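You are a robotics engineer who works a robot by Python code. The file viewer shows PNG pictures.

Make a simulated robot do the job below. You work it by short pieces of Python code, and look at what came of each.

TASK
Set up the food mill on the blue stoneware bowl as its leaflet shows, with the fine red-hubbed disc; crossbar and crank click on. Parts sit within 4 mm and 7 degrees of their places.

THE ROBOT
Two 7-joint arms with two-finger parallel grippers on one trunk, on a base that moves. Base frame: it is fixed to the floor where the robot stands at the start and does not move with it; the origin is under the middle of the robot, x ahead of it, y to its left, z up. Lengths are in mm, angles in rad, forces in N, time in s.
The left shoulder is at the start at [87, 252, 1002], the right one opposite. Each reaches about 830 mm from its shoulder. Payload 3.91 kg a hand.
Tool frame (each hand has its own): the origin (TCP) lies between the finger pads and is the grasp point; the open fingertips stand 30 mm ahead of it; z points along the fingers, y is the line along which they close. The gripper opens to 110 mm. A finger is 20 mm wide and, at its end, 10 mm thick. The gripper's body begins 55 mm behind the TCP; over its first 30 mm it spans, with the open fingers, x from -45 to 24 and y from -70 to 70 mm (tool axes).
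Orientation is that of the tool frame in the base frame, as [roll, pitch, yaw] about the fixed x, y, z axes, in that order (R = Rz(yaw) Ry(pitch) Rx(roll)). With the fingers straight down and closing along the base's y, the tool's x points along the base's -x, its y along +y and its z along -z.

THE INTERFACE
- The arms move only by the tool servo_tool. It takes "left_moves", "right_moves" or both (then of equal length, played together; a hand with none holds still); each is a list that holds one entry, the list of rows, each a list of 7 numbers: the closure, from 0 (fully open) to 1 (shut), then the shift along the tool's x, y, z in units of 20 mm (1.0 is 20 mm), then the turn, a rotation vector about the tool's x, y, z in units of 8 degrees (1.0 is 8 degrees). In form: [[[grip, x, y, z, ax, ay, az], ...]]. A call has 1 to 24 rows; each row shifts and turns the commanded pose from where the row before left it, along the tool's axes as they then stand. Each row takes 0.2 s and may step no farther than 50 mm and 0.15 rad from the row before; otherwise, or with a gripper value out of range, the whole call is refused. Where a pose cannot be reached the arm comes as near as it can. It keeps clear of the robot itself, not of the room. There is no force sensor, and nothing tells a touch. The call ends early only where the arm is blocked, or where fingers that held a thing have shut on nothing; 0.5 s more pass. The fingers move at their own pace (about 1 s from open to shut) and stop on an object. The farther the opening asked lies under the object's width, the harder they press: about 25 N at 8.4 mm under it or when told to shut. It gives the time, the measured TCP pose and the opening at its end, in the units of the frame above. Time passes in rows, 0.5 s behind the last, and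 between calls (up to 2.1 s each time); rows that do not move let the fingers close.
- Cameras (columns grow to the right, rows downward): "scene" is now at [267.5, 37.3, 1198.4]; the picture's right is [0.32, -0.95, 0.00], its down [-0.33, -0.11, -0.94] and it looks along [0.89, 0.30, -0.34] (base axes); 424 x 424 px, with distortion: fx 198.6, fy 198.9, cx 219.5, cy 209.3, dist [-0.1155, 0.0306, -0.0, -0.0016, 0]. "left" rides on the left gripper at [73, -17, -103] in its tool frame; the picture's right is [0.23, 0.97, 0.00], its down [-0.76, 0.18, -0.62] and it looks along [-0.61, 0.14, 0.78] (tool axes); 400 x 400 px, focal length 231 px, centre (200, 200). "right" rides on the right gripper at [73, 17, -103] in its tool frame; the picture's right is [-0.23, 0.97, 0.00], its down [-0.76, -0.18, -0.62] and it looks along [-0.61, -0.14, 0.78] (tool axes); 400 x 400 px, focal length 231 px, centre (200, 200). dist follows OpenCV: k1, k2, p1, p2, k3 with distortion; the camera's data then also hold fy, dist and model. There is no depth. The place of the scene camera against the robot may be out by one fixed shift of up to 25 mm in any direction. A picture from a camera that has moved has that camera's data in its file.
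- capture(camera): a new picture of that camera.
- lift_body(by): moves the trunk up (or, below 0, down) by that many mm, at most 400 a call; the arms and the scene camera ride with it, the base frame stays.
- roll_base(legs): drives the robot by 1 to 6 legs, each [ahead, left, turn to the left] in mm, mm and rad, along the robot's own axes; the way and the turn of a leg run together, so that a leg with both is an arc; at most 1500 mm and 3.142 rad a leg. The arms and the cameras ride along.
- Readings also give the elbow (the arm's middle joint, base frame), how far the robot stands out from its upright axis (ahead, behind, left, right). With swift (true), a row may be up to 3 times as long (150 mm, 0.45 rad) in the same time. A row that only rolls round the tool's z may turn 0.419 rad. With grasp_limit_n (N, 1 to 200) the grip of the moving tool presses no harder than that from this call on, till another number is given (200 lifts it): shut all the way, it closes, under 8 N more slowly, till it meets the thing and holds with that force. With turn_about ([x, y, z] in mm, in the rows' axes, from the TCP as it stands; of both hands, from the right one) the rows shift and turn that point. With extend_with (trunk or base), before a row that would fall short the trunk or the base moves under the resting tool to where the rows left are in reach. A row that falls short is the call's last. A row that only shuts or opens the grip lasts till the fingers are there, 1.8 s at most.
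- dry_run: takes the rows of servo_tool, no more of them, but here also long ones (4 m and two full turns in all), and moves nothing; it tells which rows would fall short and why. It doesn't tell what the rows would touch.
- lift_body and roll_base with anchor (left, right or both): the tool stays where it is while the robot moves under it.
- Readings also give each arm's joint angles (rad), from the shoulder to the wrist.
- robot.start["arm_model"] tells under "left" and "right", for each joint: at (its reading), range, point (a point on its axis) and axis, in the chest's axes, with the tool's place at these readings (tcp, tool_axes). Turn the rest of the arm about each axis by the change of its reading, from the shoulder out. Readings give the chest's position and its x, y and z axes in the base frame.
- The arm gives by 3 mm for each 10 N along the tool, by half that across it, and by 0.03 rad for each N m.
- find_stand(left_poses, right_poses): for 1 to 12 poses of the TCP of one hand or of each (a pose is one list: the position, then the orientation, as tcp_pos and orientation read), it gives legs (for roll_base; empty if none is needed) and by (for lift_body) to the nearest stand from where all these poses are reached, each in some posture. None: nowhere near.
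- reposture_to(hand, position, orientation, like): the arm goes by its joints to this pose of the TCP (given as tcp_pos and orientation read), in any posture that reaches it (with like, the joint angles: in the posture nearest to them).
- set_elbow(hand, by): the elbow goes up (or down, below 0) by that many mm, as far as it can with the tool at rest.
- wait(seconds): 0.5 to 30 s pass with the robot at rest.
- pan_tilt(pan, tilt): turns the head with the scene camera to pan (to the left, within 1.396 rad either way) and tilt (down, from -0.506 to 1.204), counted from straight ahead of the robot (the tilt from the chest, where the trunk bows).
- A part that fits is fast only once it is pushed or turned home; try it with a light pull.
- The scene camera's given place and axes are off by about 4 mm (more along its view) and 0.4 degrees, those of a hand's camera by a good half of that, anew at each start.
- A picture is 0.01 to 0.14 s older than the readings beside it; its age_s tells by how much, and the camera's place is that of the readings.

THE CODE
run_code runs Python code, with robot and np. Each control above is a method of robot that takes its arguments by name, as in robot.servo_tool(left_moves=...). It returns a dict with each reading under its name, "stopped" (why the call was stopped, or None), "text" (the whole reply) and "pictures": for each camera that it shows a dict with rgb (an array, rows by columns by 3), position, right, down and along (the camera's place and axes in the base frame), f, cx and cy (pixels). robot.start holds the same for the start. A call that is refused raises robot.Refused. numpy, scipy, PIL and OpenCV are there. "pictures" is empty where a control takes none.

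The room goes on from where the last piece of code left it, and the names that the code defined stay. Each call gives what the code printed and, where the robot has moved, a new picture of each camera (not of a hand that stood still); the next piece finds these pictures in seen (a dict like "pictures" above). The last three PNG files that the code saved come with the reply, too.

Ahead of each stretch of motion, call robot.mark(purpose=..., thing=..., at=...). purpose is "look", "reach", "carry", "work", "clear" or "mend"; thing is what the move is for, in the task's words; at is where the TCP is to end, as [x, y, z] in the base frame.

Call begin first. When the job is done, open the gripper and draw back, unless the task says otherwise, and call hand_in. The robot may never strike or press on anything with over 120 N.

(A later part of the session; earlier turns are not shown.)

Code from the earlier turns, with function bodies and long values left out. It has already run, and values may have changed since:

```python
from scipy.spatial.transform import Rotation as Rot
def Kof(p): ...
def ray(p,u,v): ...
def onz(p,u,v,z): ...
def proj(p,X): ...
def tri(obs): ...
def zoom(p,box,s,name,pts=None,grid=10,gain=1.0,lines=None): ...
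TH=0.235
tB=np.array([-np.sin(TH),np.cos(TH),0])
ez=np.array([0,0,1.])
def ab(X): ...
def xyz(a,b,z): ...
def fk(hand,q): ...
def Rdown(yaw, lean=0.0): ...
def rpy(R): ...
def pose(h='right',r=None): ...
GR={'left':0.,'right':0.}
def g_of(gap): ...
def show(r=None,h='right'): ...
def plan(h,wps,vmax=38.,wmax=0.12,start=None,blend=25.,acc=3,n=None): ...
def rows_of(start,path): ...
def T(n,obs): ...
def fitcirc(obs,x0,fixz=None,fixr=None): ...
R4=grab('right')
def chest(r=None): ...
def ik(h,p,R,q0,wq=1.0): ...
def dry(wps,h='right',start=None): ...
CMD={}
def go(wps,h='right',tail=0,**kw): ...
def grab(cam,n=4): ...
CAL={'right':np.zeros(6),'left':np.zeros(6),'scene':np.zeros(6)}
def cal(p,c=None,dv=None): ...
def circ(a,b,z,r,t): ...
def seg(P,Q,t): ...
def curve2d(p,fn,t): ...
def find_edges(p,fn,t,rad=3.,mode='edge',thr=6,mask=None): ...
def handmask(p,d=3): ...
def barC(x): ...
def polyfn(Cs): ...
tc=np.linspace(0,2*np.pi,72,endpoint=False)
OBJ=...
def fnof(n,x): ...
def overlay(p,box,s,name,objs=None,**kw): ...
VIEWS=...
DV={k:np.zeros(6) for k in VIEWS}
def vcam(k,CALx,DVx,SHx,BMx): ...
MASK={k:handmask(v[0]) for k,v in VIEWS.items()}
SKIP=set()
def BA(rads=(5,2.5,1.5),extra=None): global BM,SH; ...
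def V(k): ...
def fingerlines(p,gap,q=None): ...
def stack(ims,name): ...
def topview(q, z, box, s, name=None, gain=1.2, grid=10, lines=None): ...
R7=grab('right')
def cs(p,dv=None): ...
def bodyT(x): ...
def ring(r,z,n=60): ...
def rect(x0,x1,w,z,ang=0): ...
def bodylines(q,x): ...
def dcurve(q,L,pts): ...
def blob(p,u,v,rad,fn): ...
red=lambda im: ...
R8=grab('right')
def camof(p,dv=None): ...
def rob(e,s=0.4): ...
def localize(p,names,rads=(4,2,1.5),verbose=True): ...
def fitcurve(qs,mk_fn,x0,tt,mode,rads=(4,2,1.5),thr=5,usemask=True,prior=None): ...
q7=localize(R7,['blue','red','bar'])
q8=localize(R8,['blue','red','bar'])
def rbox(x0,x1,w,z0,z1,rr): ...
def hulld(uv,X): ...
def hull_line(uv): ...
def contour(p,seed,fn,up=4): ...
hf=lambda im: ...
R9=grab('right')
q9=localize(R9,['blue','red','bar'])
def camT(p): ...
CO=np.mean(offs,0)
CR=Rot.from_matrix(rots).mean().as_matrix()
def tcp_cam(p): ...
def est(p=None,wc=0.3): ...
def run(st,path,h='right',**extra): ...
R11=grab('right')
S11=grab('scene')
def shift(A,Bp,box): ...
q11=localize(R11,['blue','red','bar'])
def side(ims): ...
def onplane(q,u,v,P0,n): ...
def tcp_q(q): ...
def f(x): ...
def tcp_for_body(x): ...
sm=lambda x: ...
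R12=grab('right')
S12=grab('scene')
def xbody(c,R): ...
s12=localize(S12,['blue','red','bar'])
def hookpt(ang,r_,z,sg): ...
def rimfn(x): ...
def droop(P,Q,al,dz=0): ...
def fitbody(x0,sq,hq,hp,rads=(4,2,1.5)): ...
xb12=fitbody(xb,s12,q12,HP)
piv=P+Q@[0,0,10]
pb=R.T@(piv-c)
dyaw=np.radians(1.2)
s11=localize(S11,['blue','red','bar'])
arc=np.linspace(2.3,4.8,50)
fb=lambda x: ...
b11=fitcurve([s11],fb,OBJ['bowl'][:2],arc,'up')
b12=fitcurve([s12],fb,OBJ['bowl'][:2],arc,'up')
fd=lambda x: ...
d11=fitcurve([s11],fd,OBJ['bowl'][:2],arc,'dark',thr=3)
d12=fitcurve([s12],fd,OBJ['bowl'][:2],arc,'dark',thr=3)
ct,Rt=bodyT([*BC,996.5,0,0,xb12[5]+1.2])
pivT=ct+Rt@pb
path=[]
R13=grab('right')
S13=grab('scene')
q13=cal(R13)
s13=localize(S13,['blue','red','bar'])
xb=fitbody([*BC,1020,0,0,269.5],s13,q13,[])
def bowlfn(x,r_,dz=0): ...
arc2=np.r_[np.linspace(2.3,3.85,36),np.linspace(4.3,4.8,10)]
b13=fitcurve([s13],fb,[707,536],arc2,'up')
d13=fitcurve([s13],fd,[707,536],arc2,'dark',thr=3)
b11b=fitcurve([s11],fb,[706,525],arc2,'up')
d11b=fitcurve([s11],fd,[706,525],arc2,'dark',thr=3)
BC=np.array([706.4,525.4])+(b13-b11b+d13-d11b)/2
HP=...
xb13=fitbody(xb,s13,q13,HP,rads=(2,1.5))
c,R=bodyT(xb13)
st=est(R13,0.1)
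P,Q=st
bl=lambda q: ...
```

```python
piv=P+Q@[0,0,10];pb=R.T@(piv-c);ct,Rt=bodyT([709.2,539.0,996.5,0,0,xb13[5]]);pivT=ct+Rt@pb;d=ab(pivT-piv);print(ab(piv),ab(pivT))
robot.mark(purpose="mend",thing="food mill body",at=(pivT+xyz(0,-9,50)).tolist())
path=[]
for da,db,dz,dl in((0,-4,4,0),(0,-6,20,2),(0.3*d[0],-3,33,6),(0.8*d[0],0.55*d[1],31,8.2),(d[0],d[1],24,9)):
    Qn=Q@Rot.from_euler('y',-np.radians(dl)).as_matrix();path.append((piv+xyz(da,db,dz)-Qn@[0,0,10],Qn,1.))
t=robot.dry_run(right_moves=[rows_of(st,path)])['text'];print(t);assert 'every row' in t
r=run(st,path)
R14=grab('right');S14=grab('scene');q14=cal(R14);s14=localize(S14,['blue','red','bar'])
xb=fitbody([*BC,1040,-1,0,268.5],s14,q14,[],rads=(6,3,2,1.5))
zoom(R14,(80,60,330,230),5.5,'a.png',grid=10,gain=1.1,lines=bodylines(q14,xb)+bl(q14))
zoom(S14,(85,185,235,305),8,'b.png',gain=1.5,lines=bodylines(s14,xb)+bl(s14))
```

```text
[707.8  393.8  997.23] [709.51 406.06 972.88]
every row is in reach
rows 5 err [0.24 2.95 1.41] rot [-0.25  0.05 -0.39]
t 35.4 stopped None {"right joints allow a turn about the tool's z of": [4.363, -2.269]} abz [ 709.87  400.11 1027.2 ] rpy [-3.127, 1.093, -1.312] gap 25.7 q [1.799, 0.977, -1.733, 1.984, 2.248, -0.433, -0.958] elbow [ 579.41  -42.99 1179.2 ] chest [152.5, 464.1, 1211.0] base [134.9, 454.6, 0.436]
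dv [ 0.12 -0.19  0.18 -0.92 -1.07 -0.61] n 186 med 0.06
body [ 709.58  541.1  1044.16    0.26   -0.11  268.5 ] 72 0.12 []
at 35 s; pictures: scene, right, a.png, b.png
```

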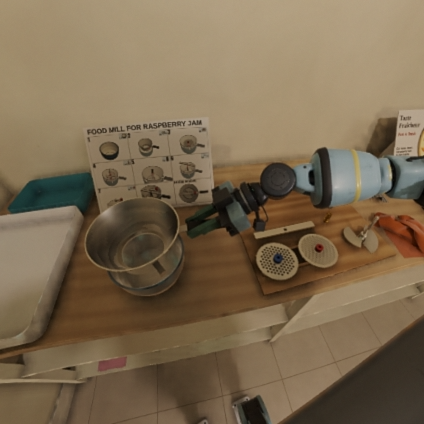

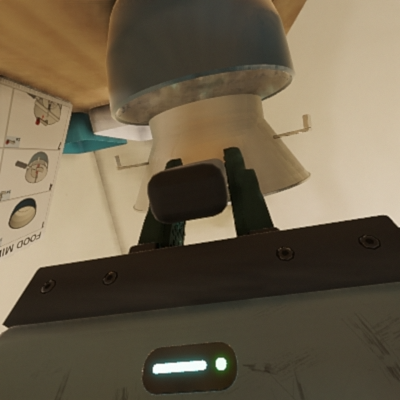

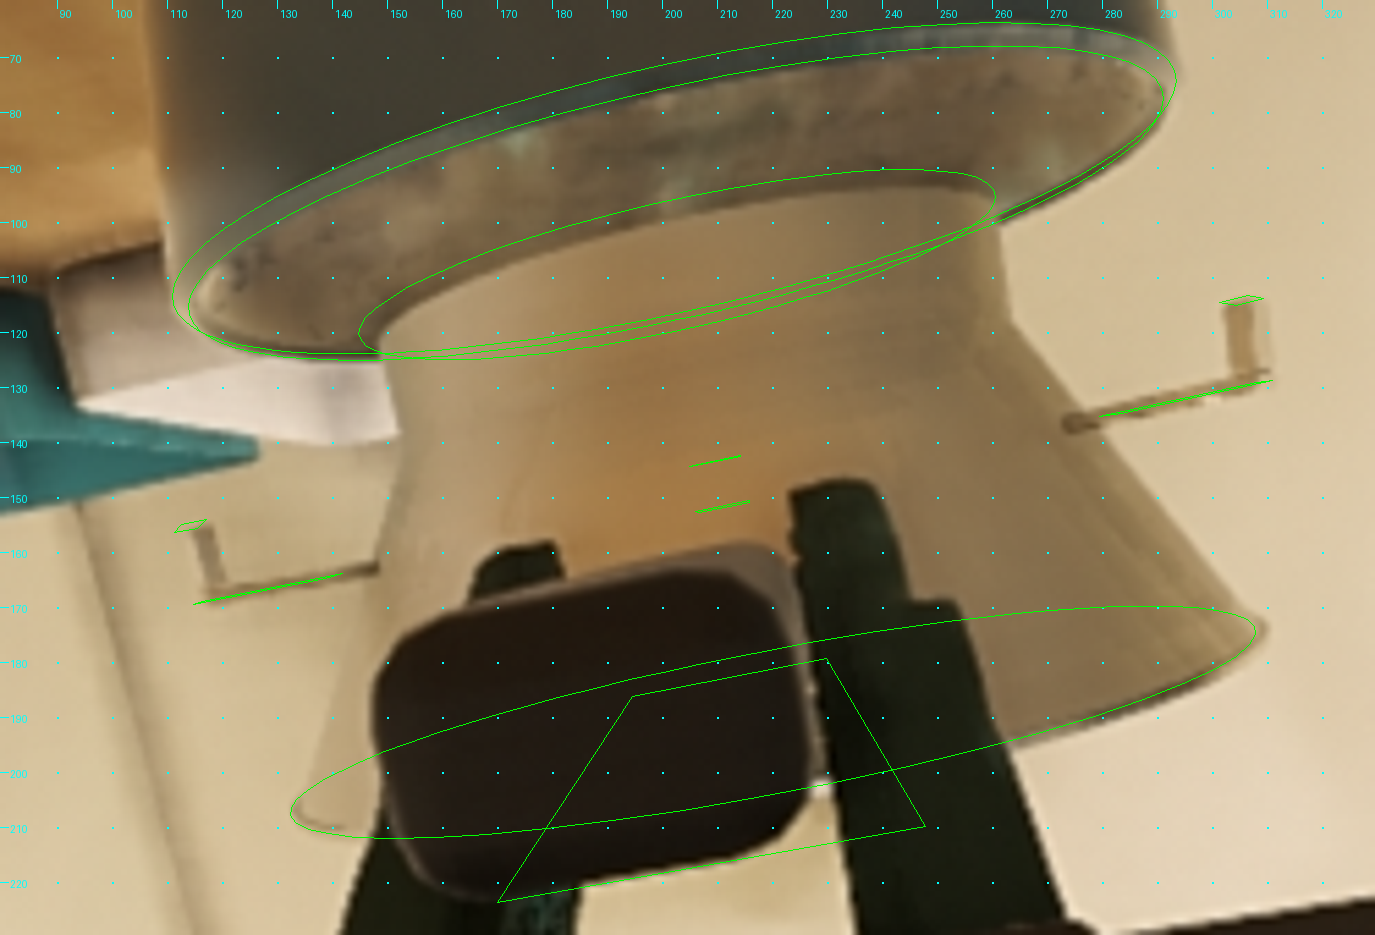

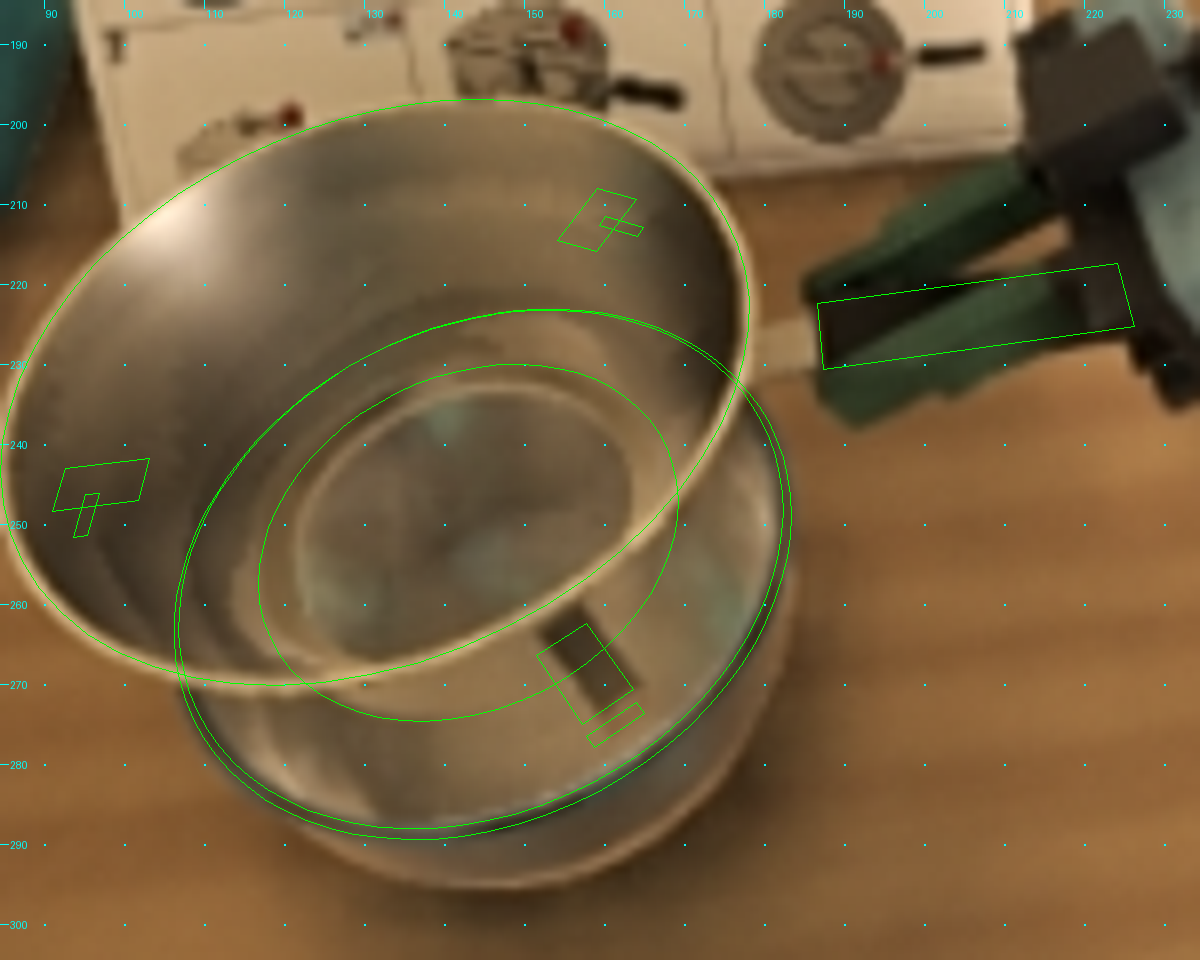

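```python
b14=fitcurve([s14],fb,[707,538],np.linspace(2.3,5.0,50),'up')
st=est(R14,0.0);P,Q=st
tg=P+xyz(-0.2,-1.3,-47.5)
robot.mark(purpose="carry",thing="food mill body",at=tg.tolist())
r=go([(tg,Q,1.)],start=st,vmax=13,acc=2)
R15=grab('right');S15=grab('scene');q15=cal(R15);s15=localize(S15,['blue','red','bar'])
xb=fitbody([*BC,997,0,0,268.5],s15,q15,[],rads=(4,2,1.5))
b15=fitcurve([s15],fb,[707,538],np.r_[np.linspace(2.4,3.6,36),np.linspace(4.0,4.4,10)],'up')
zoom(R15,(80,80,330,230),5.5,'a.png',grid=10,gain=1.1)
zoom(S15,(85,195,235,305),8,'b.png',gain=1.5,lines=bodylines(s15,xb)+bl(s15))
```

```text
fit [708.17 539.15] n [50] med 0.13
rows 5 err [-0.77 -0.2  -1.41] rot [0.44 0.3  0.29]
t 36.8 stopped None {"right joints allow a turn about the tool's z of": [4.538, -2.094]} abz [709.16 398.43 977.8 ] rpy [-3.139, 1.1, -1.316] gap 25.6 q [1.681, 0.953, -1.74, 1.925, 2.325, -0.394, -1.138] elbow [ 580.69  -36.82 1156.1 ] chest [152.5, 462.3, 1213.0] base [134.9, 454.6, 0.436]
dv [ 0.2  -0.17  0.16 -0.83 -1.09 -0.4 ] n 181 med 0.12
body [707.98 540.2  994.97  -0.05   0.56 268.5 ] 72 0.12 []
fit [708.95 538.71] n [44] med 0.13
at 37 s; pictures: scene, right, a.png, b.png
```

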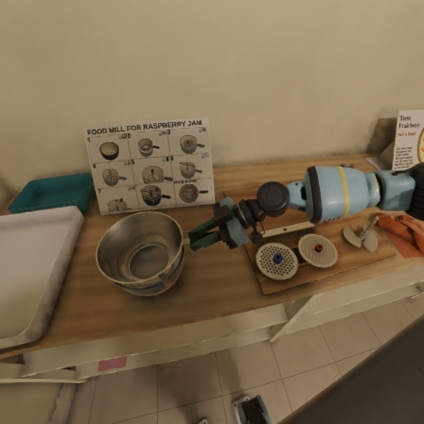

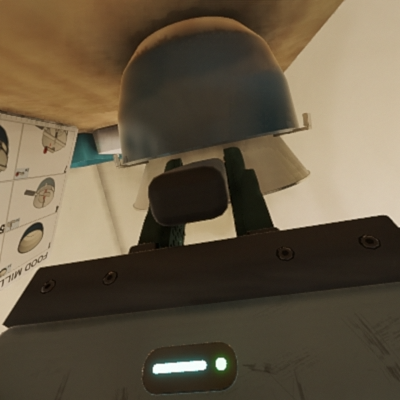

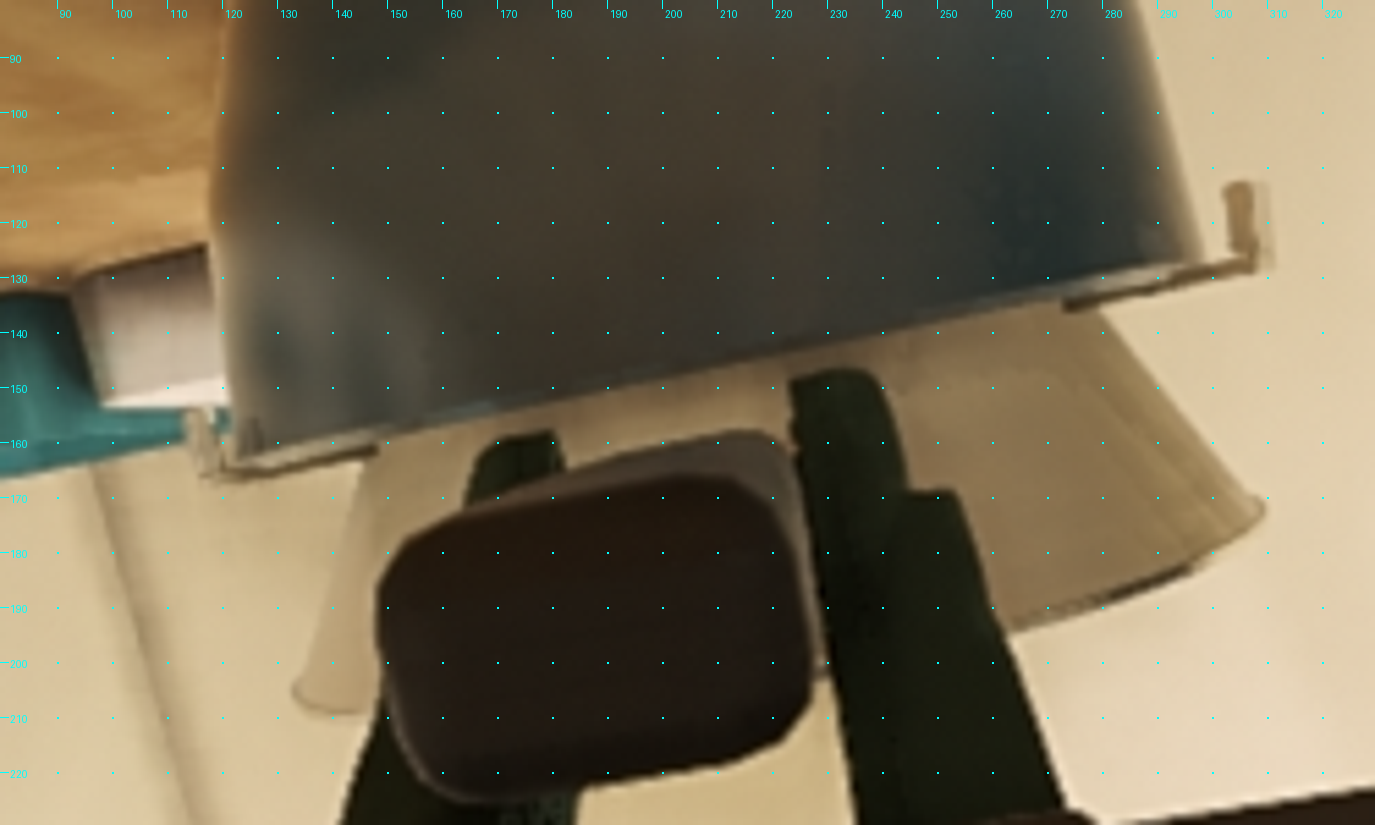

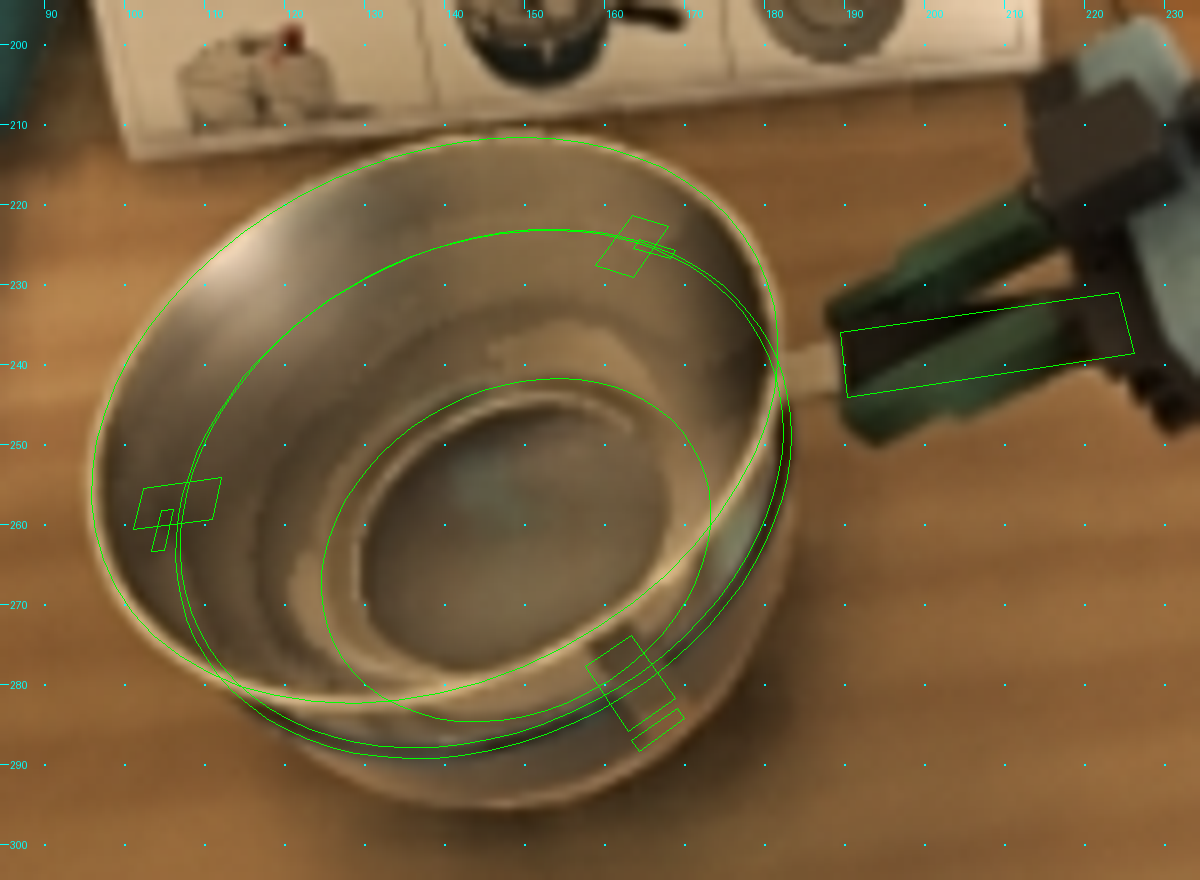

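```python
st=est(R15);P,Q=st
robot.mark(purpose="clear",thing="food mill body",at=(P-Q[:,2]*70+ez*15).tolist())
Rv=Rdown(TH+np.pi/2)
GR['right']=g_of(60)
_,p2=plan('right',[(P-Q[:,2]*75+ez*18,Q@Rot.from_euler('y',0.12).as_matrix(),None),(xyz(675,130,1010),Rdown(TH+np.pi/2,0.1),None),(xyz(667.2,62,955),Rv,g_of(60))],start=st,vmax=36,wmax=0.13)
path=[(P,Q,g_of(60))]+p2
t=robot.dry_run(right_moves=[rows_of(st,path)])['text'];print(t,len(path));assert 'every row' in t
r=run(st,path[:1]+plan('right',[(P-Q[:,2]*75+ez*18,Q@Rot.from_euler('y',0.12).as_matrix(),None)],start=st,vmax=30,acc=2)[1])
robot.mark(purpose="reach",thing="fine red-hubbed disc",at=xyz(667.2,62,903).tolist())
r=go([(xyz(675,130,1010),Rdown(TH+np.pi/2,0.1),None),(xyz(667.2,62,955),Rv,g_of(60))],start=CMD['right'],vmax=38,wmax=0.135)
R16=grab('right');S16=grab('scene');q16=localize(R16,['blue','red','bar']);s16=cs(S16,s15['dv'])
xb16=fitbody(xb,s16,None,[],rads=(3,1.5))
b16=fitcurve([s16],fb,[707,538],np.r_[np.linspace(2.4,3.6,36),np.linspace(4.0,4.4,10)],'up')
overlay(q16,(60,20,360,230),4.4,'a.png',objs={k:OBJ[k] for k in('blue','red','bar')},grid=20)
zoom(S16,(85,195,235,305),8,'b.png',gain=1.5,lines=bodylines(s16,xb16)[1:2])
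```

```text
every row is in reach 15
rows 5 err [-0.31 -0.2   1.16] rot [0.25 0.01 0.08]
t 38.6 stopped None {"right joints allow a turn about the tool's z of": [4.363, -2.094]} abz [ 710.05  331.27 1031.2 ] rpy [-3.136, 0.982, -1.314] gap 59.9 q [1.874, 1.136, -1.761, 2.012, 2.243, -0.611, -0.97] elbow [ 544.89  -78.53 1196.3 ] chest [152.2, 462.1, 1213.2] base [134.9, 454.6, 0.436]
rows 11 err [-4.15 -0.91  2.3 ] rot [0.23 0.15 0.22]
t 41.2 stopped None {"right joints allow a turn about the tool's z of": [3.665, -2.269]} abz [663.05  61.09 957.3 ] rpy [3.139, 0.004, -1.332] gap 59.9 q [2.066, 1.504, -1.944, 2.133, 1.475, -1.393, -0.74] elbow [ 439.66 -142.69 1201.8 ] chest [152.3, 462.1, 1213.3] base [134.9, 454.6, 0.436]
dv [ 0.01 -0.85  1.96  0.26  0.11 -1.3 ] n 106 med 0.13
body [708.09 540.02 995.13  -0.17   0.68 268.5 ] 72 0.11 []
fit [709.03 538.73] n [44] med 0.13
at 41 s; pictures: scene, right, a.png, b.png
```

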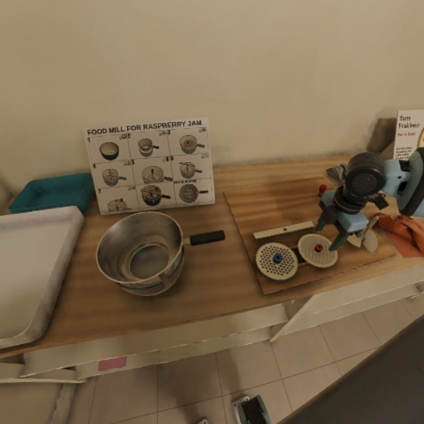

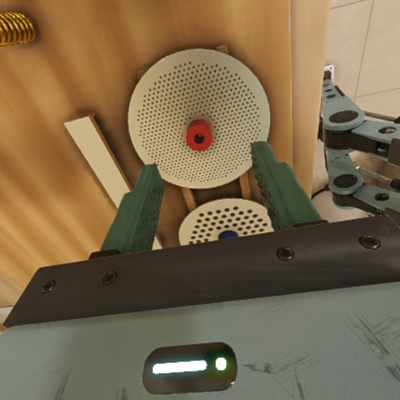

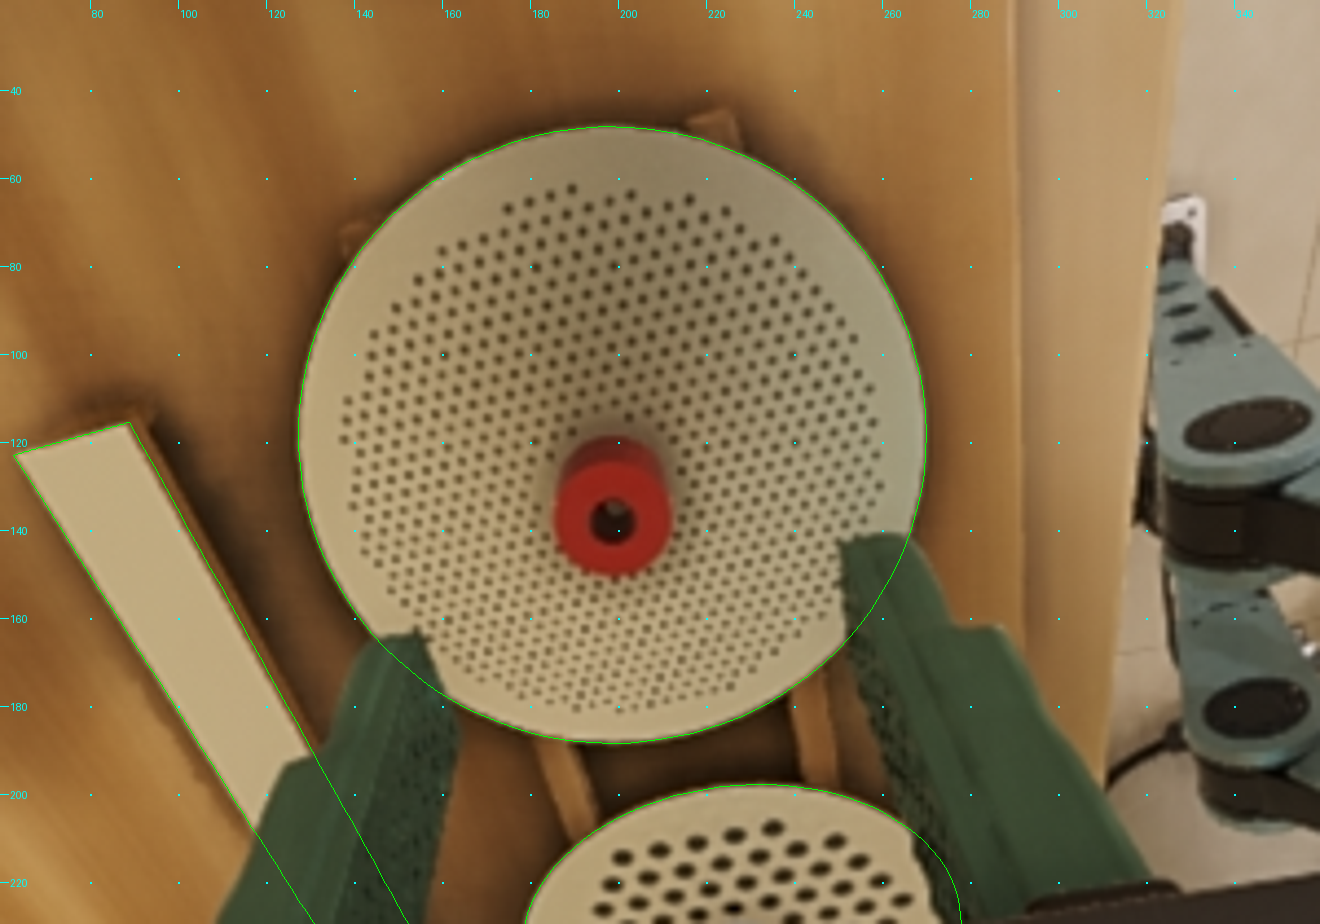

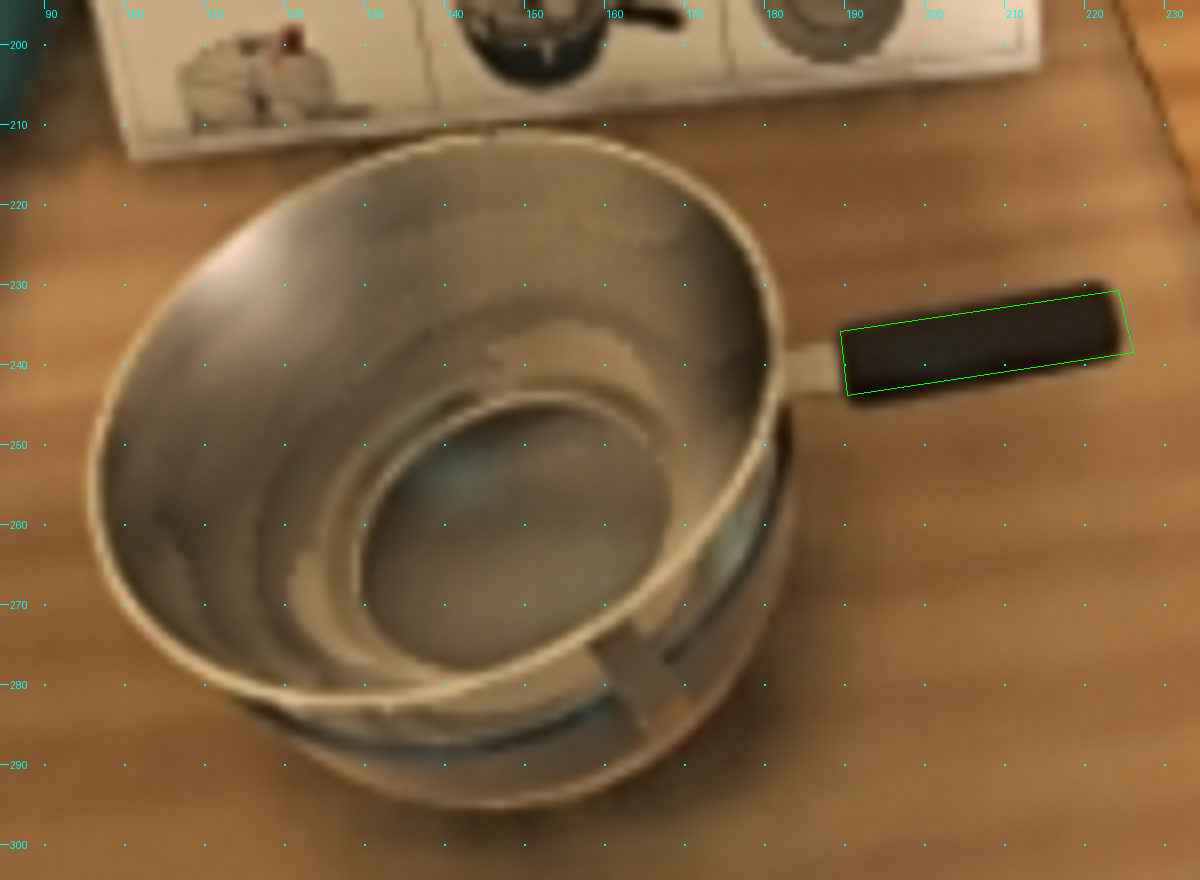

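```python
BOWL=OBJ['bowl'].copy();OBJ['bowl']=np.array([706.39,525.38,949.86,89.36])
for k,p,q in(('R7',R7,q7),('R8',R8,q8),('R9',R9,q9),('R11',R11,q11),('R16',R16,q16)):
    VIEWS[k]=(p,1);DV[k]=q['dv'].copy();MASK[k]=handmask(p);SKIP.update({(k,'mill'),(k,'bowl')})
pf=dict(R4);pf['position']=CO.copy();pf['right'],pf['down'],pf['along']=CR.T
def extra(C):
    q=cal(pf,C['right']);e=[]
    for g,pts in((110.6,[(118.7,170.3),(131.2,192.8),(291.3,134.3),(291.5,161.8)]),):
        e.append((proj(q,[[10,-g/2,30],[-10,-g/2,30],[10,g/2,30],[-10,g/2,30]])-pts).ravel()/1.0)
    return np.concatenate(e)
print(extra(CAL));BA(rads=(2,1.5),extra=extra);print(extra(CAL))
CAL_A=Rot.from_rotvec(CAL['right'][3:]*1e-3).as_matrix();CO2=CO+CR@CAL['right'][:3];CR2=CR@CAL_A
q16=V('R16')
hub=fitcurve([q16],lambda x:(lambda t:circ(OBJ['red'][0]+x[2],OBJ['red'][1],x[0],x[1],t)),[885,11,0],np.linspace(-0.2,3.3,40),'edge',rads=(3,1.5))
hole=fitcurve([q16],lambda x:(lambda t:circ(x[0],x[1],hub[0],x[2],t)),[*OBJ['red'][:2],4.2],tc,'edge',rads=(2,1.5))
print(ab(tcp_q(q16)[0]),ab(est(R16)[0]),np.degrees(Rot.from_matrix(tcp_q(q16)[1]@Rv.T).as_rotvec()))
side([zoom(R16,(175,110,225,160),12,'a.png',grid=5,gain=1.4,lines=[proj(q16,circ(*hole[:2],hub[0],rr,np.linspace(0,6.29,50))) for rr in(hub[1],hole[2])]),zoom(R16,(0,0,50,50),12,'a.png',grid=5,gain=1.3)]).save('a.png')
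```

```text
[ 0.05 -0.98 -0.17 -0.04 -1.08 -1.41 -1.62 -0.04]
blue [662.82 197.49 870.36  59.48] +- [0.42 0.41 0.59 0.1 ]
red [667.14  61.74 870.17  59.46] +- [0.43 0.44 0.6  0.11]
mill [891.43  74.17 944.57  96.98] +- [0.49 0.57 0.61 0.21]
bar [755.84 131.35 877.38   2.97 208.36  23.06] +- [0.37 0.42 0.59 0.23 0.44 0.17]
bowl [706.   525.44 948.92  89.43] +- [0.67 0.52 0.83 0.17]
right [-3.64 -1.22 -1.76  0.91  0.24  0.64] +- [0.38 0.38 0.53 1.11 1.4  1.24]
left [-0.3   0.04 -0.03  2.38 -1.63  0.64] +- [1.33 1.3  0.98 2.25 2.08 1.78]
scene [ 0.41 -5.73 -3.01  3.    6.34  6.22] +- [1.25 2.08 1.73 1.67 1.86 1.4 ]
SH [ 13.36   8.93 -11.08] BM [-1.98  2.72 -0.6 ]
R2 [ 0.44 -0.11 -0.05 -0.59 -1.26 -0.69] [('blue', 72, 0.12), ('red', 58, 0.13), ('mill', 17, 0.01), ('bar', 23, 0.12)]
L2 [-0.24 -0.17  0.02 -1.17  0.89 -0.51] [('blue', 72, 0.11), ('red', 31, 0.11), ('mill', 25, 0.12), ('bar', 33, 0.12), ('bowl', 50, 0.12)]
L0 [ 0.06 -0.16  0.1  -0.27 -0.16 -0.59] [('blue', 62, 0.12), ('red', 11, 0.12), ('bowl', 24, 0.12)]
R0 [-0.11  0.09 -0.04  0.14  0.43  0.31] [('blue', 30, 0.11), ('red', 26, 0.1), ('bar', 7, 0.13)]
S1 [-0.41  0.13 -0.39 -0.09  1.9   1.07] [('blue', 72, 0.12), ('red', 72, 0.11), ('mill', 52, 0.61), ('bar', 27, 0.14), ('bowl', 72, 0.24)]
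S2 [-0.11  0.17 -0.18 -0.11  1.17  0.65] [('blue', 72, 0.12), ('red', 72, 0.12), ('mill', 69, 0.37), ('bar', 37, 0.12), ('bowl', 72, 0.13)]
S3 [ 0.34  0.08  0.3   0.87 -1.76 -0.58] [('blue', 72, 0.12), ('red', 72, 0.11), ('mill', 67, 0.37), ('bar', 39, 0.14), ('bowl', 72, 0.13)]
R4 [ 0.07 -0.15 -0.02 -0.18 -0.78  1.5 ] [('blue', 72, 0.12), ('red', 45, 0.13), ('mill', 72, 0.12), ('bar', 42, 0.12), ('bowl', 72, 0.12)]
R6 [-0.11 -0.21 -0.39  0.24 -0.66  1.07] [('blue', 49, 0.13), ('red', 48, 0.24), ('mill', 49, 0.24), ('bar', 37, 0.13)]
S4 [ 0.35 -0.24  0.24 -0.54 -1.41 -0.97] [('blue', 72, 0.12), ('red', 72, 0.12), ('mill', 67, 0.25), ('bar', 42, 0.06), ('bowl', 71, 0.13)]
L4 [ 0.04  0.35 -0.12  1.21  0.19  0.83] [('bowl', 22, 0.14)]
R7 [ 0.15 -0.09 -0.2   1.02 -0.6   0.24] [('blue', 18, 0.12), ('red', 67, 0.13), ('bar', 27, 0.12)]
R8 [-0.19  0.2  -0.06  0.66  0.19 -0.91] [('blue', 30, 0.13), ('red', 72, 0.23), ('bar', 37, 0.13)]
R9 [-0.09  0.25 -0.49  1.28 -0.48 -0.38] [('blue', 13, 0.1), ('red', 57, 0.13), ('bar', 23, 0.14)]
R11 [ 0.12  0.2   0.25 -0.6   0.35 -0.38] [('blue', 14, 0.13), ('red', 58, 0.14), ('bar', 34, 0.13)]
R16 [-0.31 -0.36  1.02  0.31  0.37  0.12] [('blue', 27, 0.13), ('red', 61, 0.11), ('bar', 19, 0.14)]
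[ 0.78 -0.25  0.48  0.63 -0.64 -0.57 -1.2   0.69]
fit [883.97  10.86   0.07] n [36] med 0.26
fit [667.09  61.65   4.26] n [72] med 0.13
[664.1   62.75 957.38] [664.81  62.03 956.27] [0.09 0.25 0.21]
at 41 s; pictures: a.png
```

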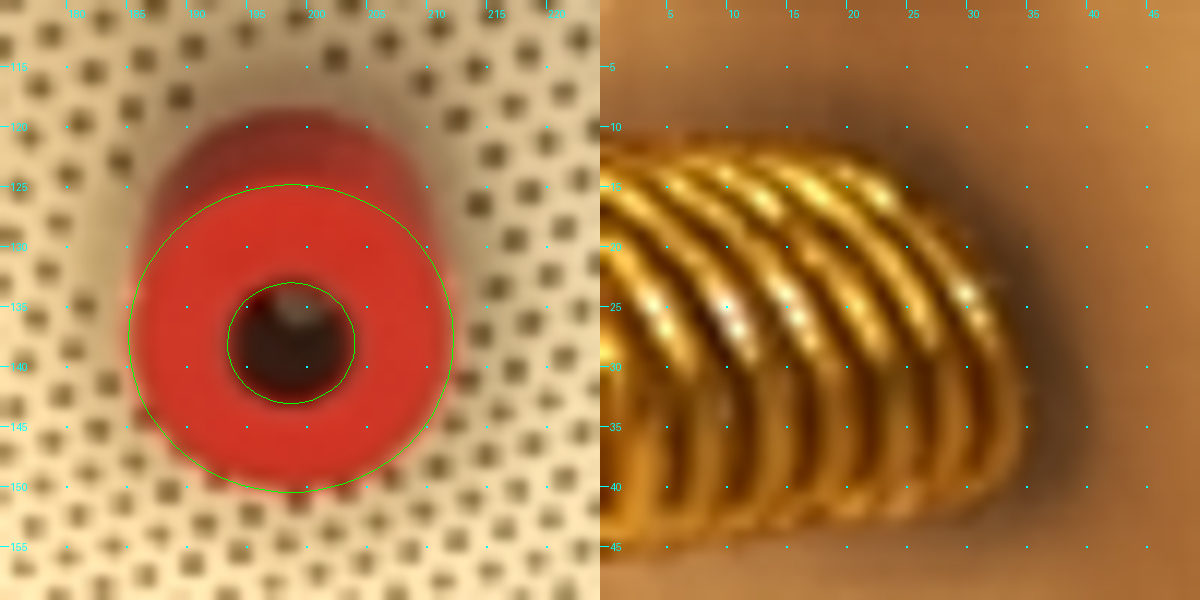

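```python
def fuse(q,wv=0.6):
    a=tcp_q(q);b=pose();c=CMD['right'];w=np.array([wv,(1-wv)*.6,(1-wv)*.4])
    return w@np.array([a[0],b[0],c[0]]),Rot.from_matrix([a[1],b[1],c[1]]).mean(weights=w).as_matrix()
Pg=xyz(667.1,61.7,902.7)
r=go([(Pg+ez*20,Rv,g_of(52)),(Pg,Rv,g_of(46))],start=fuse(q16),vmax=16,acc=2,blend=10)
R17=grab('right');q17=localize(R17,['red','bar']);P,Q=tcp_q(q17);e=Q.T@(xyz(667.1,61.7,884)-P);print('hub top in tool',e)
assert np.abs(e[:2]).max()<3 and np.abs(q17['dv'][:3]).max()<2.5
st=(P,Q);Pg2=xyz(667.1,61.7,np.clip(P[2],902,903.2))
r=run(st,[(Pg2,Rv,g_of(30)),(Pg2,Rv,1.)])
R18=grab('right');q18=localize(R18,['bar'])
d18=fitcurve([q18],lambda x:(lambda t:circ(*x,59.46,t)),OBJ['red'][:3],tc,'up');P,Q=tcp_q(q18);dH=Q.T@(xyz(*d18)-P);nH=Q.T@ez;print('disc in tool',dH,nH)
```

```text
rows 5 err [ 3.39 -0.44  0.4 ] rot [ 0.11 -0.09 -0.36]
t 43.2 stopped None {"right joints allow a turn about the tool's z of": [3.665, -2.269]} abz [670.49  61.26 903.1 ] rpy [-3.14, 0.002, -1.342] gap 47.8 q [2.039, 1.443, -2.098, 2.066, 1.398, -1.223, -0.717] elbow [ 456.49 -135.1  1200.7 ] chest [152.2, 462.2, 1213.4] base [134.9, 454.6, 0.436]
dv [-0.98  0.2   0.49  0.01  0.9   1.82] n 68 med 0.13
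hub top in tool [ 0.26  2.61 19.13]
rows 2 err [-0.67 -1.11 -1.94] rot [-0.23 -0.03  0.05]
t 43.9 stopped None {"right joints allow a turn about the tool's z of": [3.665, -2.269]} abz [666.43  60.59 901.2 ] rpy [-3.141, -0.004, -1.335] gap 21.3 q [2.037, 1.447, -2.096, 2.075, 1.389, -1.232, -0.719] elbow [ 455.38 -136.28 1200.1 ] chest [152.2, 462.2, 1213.4] base [134.9, 454.6, 0.436]
dv [-0.42  0.31  0.09  0.32  0.14  0.67] n 19 med 0.21
fit [667.66  62.32 869.48] n [55] med 0.12
disc in tool [-0.56  0.19 33.1 ] [ 0.01  0.   -1.  ]
at 44 s; pictures: scene, right
```

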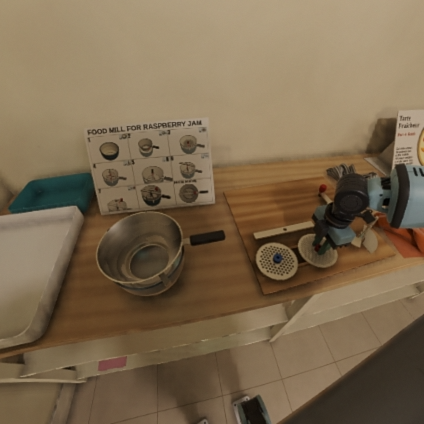

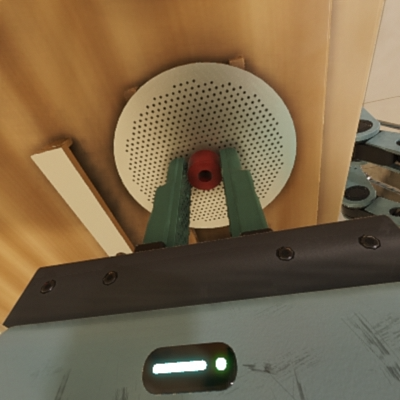

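```python
MC=np.array([708.0,540.0]);robot.mark(purpose="carry",thing="fine red-hubbed disc",at=xyz(*MC,966).tolist())
r=go([(xyz(667,66,965),Rv,1.),(xyz(684,230,1058),Rv,1.),(xyz(706,515,1062),Rv,1.),(xyz(*MC,1035),Rv,1.)],start=CMD['right'],vmax=36,blend=30,acc=4)
R19=grab('right');S19=grab('scene');q19=cal(R19);s19=localize(S19,['blue','bar']);s16=localize(S16,['blue','bar'])
xb16=fitbody(xb16,s16,None,[],rads=(2,1.5))
m19=fitcurve([q19],lambda x:(lambda t:circ(*x,97,t)),xb16[:3],tc,'bright')
P,Q=tcp_q(q19);d19=fitcurve([q19],lambda x:(lambda t:circ(*x,59.46,t)),ab(P+Q@dH),tc,'edge',rads=(2,1.5));print(Q.T@(xyz(*d19)-P))
tt=np.linspace(0,6.29,90)
zoom(R19,(60,0,360,240),4.4,'a.png',grid=20,lines=[proj(q19,circ(*m19,97,tt))])
zoom(S16,(90,205,190,295),11,'b.png',gain=1.7,lines=[proj(s16,circ(*xb16[:2],xb16[2]+dz,rr,tt)) for rr,dz in((52,-64),(61,-64))])
zoom(R4,(0,125,95,205),12,'c.png',gain=1.3,lines=[proj(V('R4'),circ(*OBJ['mill'][:2],OBJ['mill'][2]+dz,rr,tt)) for rr,dz in((52,-64),(61,-64))])
```

```text
rows 19 err [-2.48 -0.45 -2.5 ] rot [-0.11 -0.03  0.05]
t 48.2 stopped None {"right joints allow a turn about the tool's z of": [3.316, -2.793]} abz [ 705.52  539.55 1032.5 ] rpy [-3.141, -0.002, -1.335] gap 21.3 q [2.101, 0.073, -1.798, 1.386, 1.812, -1.408, -0.106] elbow [ 645.81  240.33 1265.1 ] chest [153.6, 463.8, 1212.0] base [134.9, 454.6, 0.436]
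dv [ 0.19 -0.19  0.19 -1.14 -1.35 -0.17] n 114 med 0.0
dv [ 0.22 -0.22  0.16 -1.08 -1.3  -0.28] n 114 med 0.12
body [707.64 539.85 994.25  -0.16   0.63 268.5 ] 72 0.12 []
fit [706.46 539.26 995.07] n [37] med 0.27
fit [707.01 541.31 999.52] n [56] med 0.13
[-0.69  0.19 33.17]
at 48 s; pictures: scene, right, a.png, b.png, c.png
```

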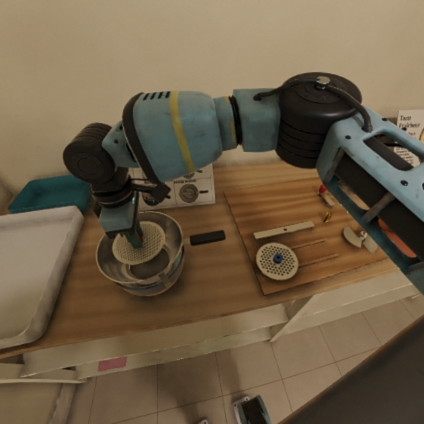

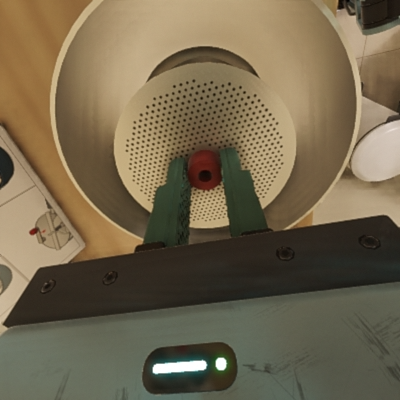

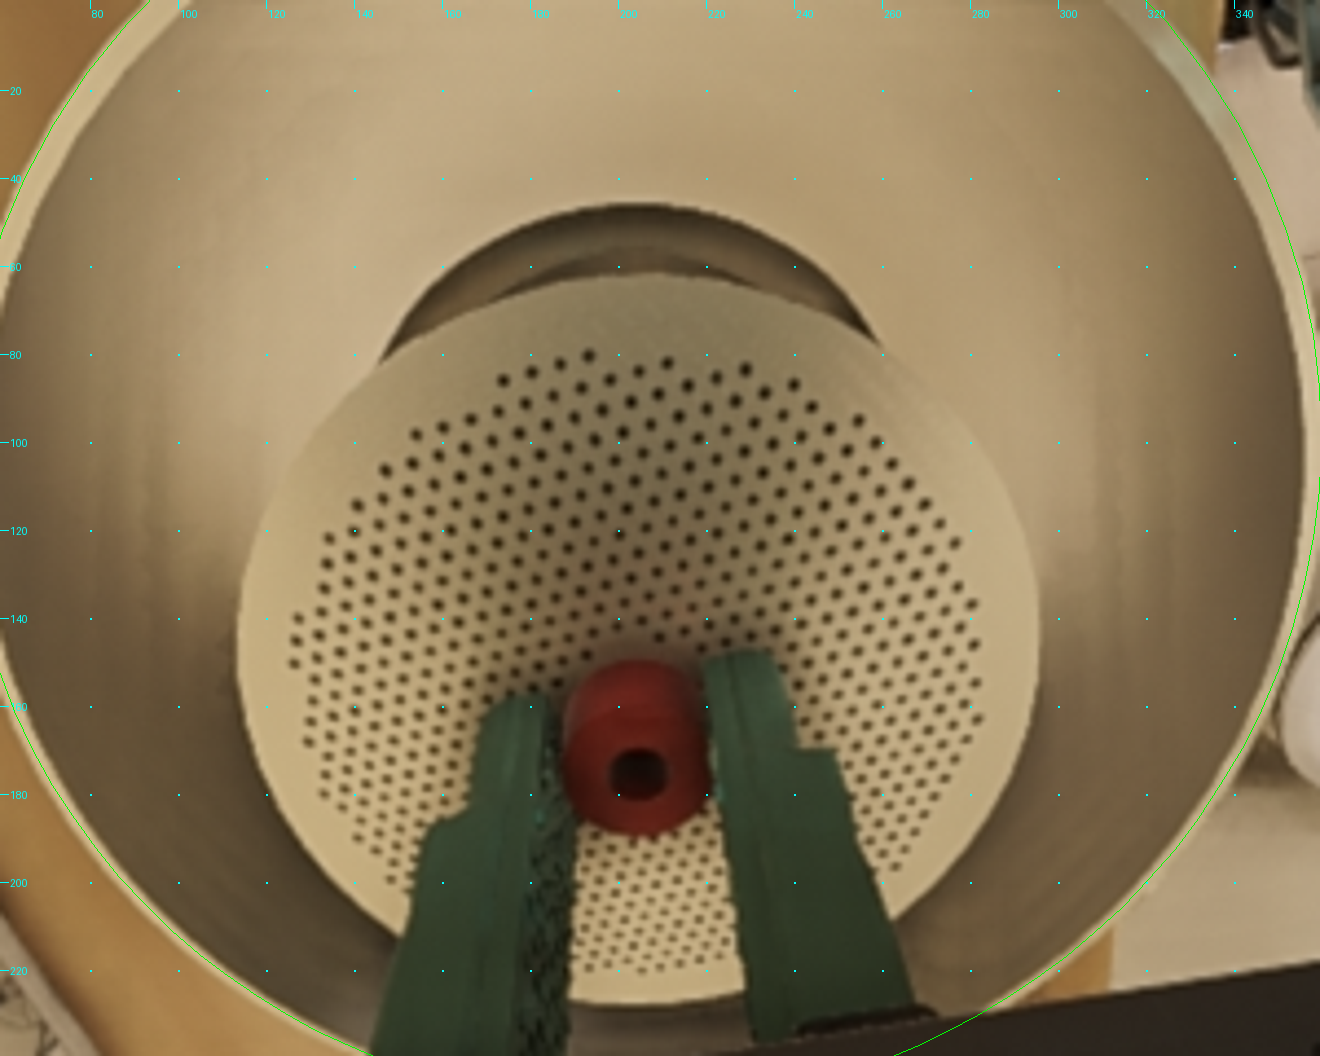

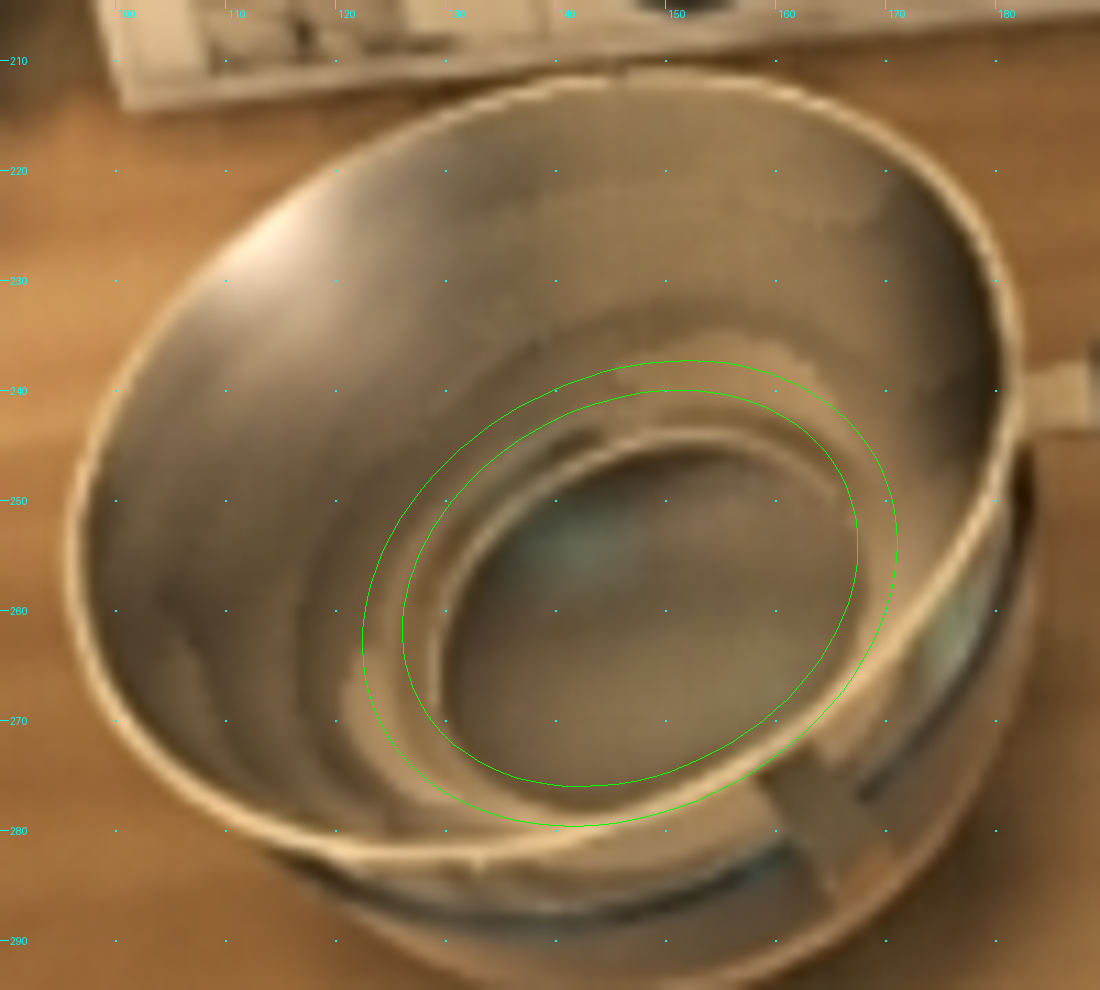

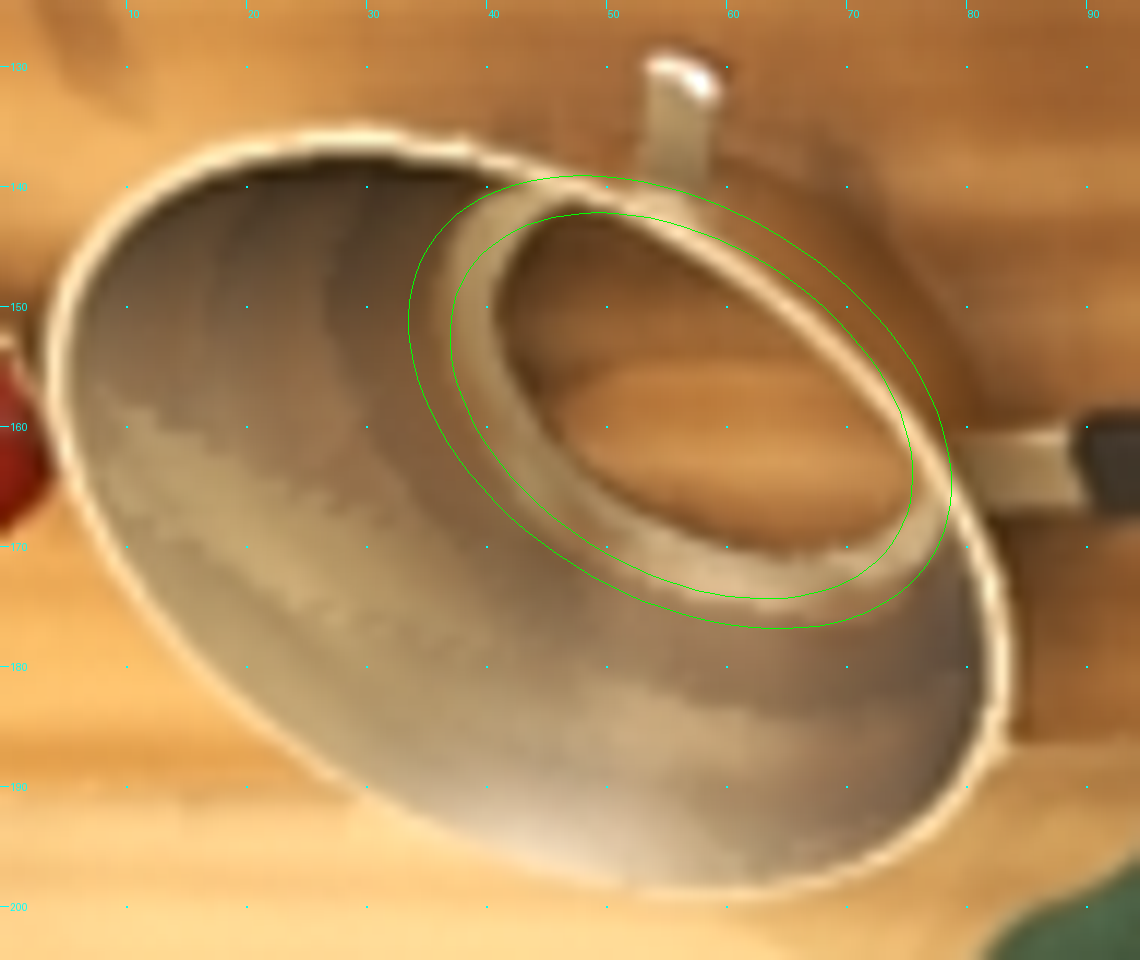

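```python
ro=fitcurve([q19],lambda x:(lambda t:circ(x[0],x[1],994.5,x[2],t)),[*m19[:2],98.2],tc,'up',rads=(1.5,1.2),thr=8)
ri=fitcurve([q19],lambda x:(lambda t:circ(x[0],x[1],994.5,x[2],t)),[*m19[:2],95.2],tc,'dn',rads=(1.5,1.2),thr=8)
M0=OBJ['mill']
lo=fitcurve([q19],lambda x:(lambda t:circ(x[0],ri[1],x[1],x[2],t)),[ri[0],920,61],np.linspace(3.65,5.75,40),'dn',rads=(6,3,1.5),thr=8)
li=fitcurve([V('R4')],lambda x:(lambda t:circ(M0[0],M0[1],M0[2]+x[0],x[1],t)),[-78,50],np.linspace(-2.2,0.9,40),'dn',rads=(2,1.5),thr=4)
lo4=fitcurve([V('R4')],lambda x:(lambda t:circ(M0[0],M0[1],M0[2]+x[0],x[1],t)),[-75,61],np.linspace(-2.0,0.8,40),'up',rads=(2,1.5),thr=3)
li2=fitcurve([s16],lambda x:(lambda t:circ(*xb16[:2],xb16[2]+x[0],x[1],t)),[-78,50],tc,'dn',rads=(2,1.5),thr=3)
zoom(R4,(25,130,90,185),12,'c.png',gain=1.3,lines=[proj(V('R4'),circ(*M0[:2],M0[2]+dz,rr,tt)) for dz,rr in(li,lo4)])
zoom(S16,(110,225,185,290),12,'b.png',gain=1.7,lines=[proj(s16,circ(*xb16[:2],xb16[2]+dz,rr,tt)) for dz,rr in(li2,(lo[1]-994.5,lo[2]))])
# outer profile from the side view
c,R=bodyT([708.4,541,1043.3,0,0,268.5]);q=cal(R14)
for u,v in((261,100),(263.5,118),(309,172),(149,124),(152,138.5),(133,205),(205,97.3)):
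    o,d=ray(q,u,v);t_=((c-o)[:2]@d[:2])/(d[:2]@d[:2]);X=o+d*t_;print(np.linalg.norm((X-c)[:2]).round(1),(X-c)[2].round(1),(o+d*(t_-63/np.linalg.norm(d[:2]))-c)[2].round(1))
```

```text
fit [706.71 540.52  98.43] n [37] med 0.11
fit [706.66 540.39  95.67] n [43] med 0.07
fit [706.67 925.09  59.55] n [35] med 0.13
fit [-80.52  50.43] n [40] med 0.12
fit [-70.06  59.1 ] n [38] med 0.38
fit [-84.56  49.92] n [64] med 0.13
61.2 -81.1 -70.5
61.1 -63.2 -57.0
96.9 -2.1 -11.0
61.0 -81.8 -71.1
61.3 -66.6 -59.5
97.0 -2.5 -11.3
4.4 -98.7 -84.3
at 48 s; pictures: c.png, b.png
```

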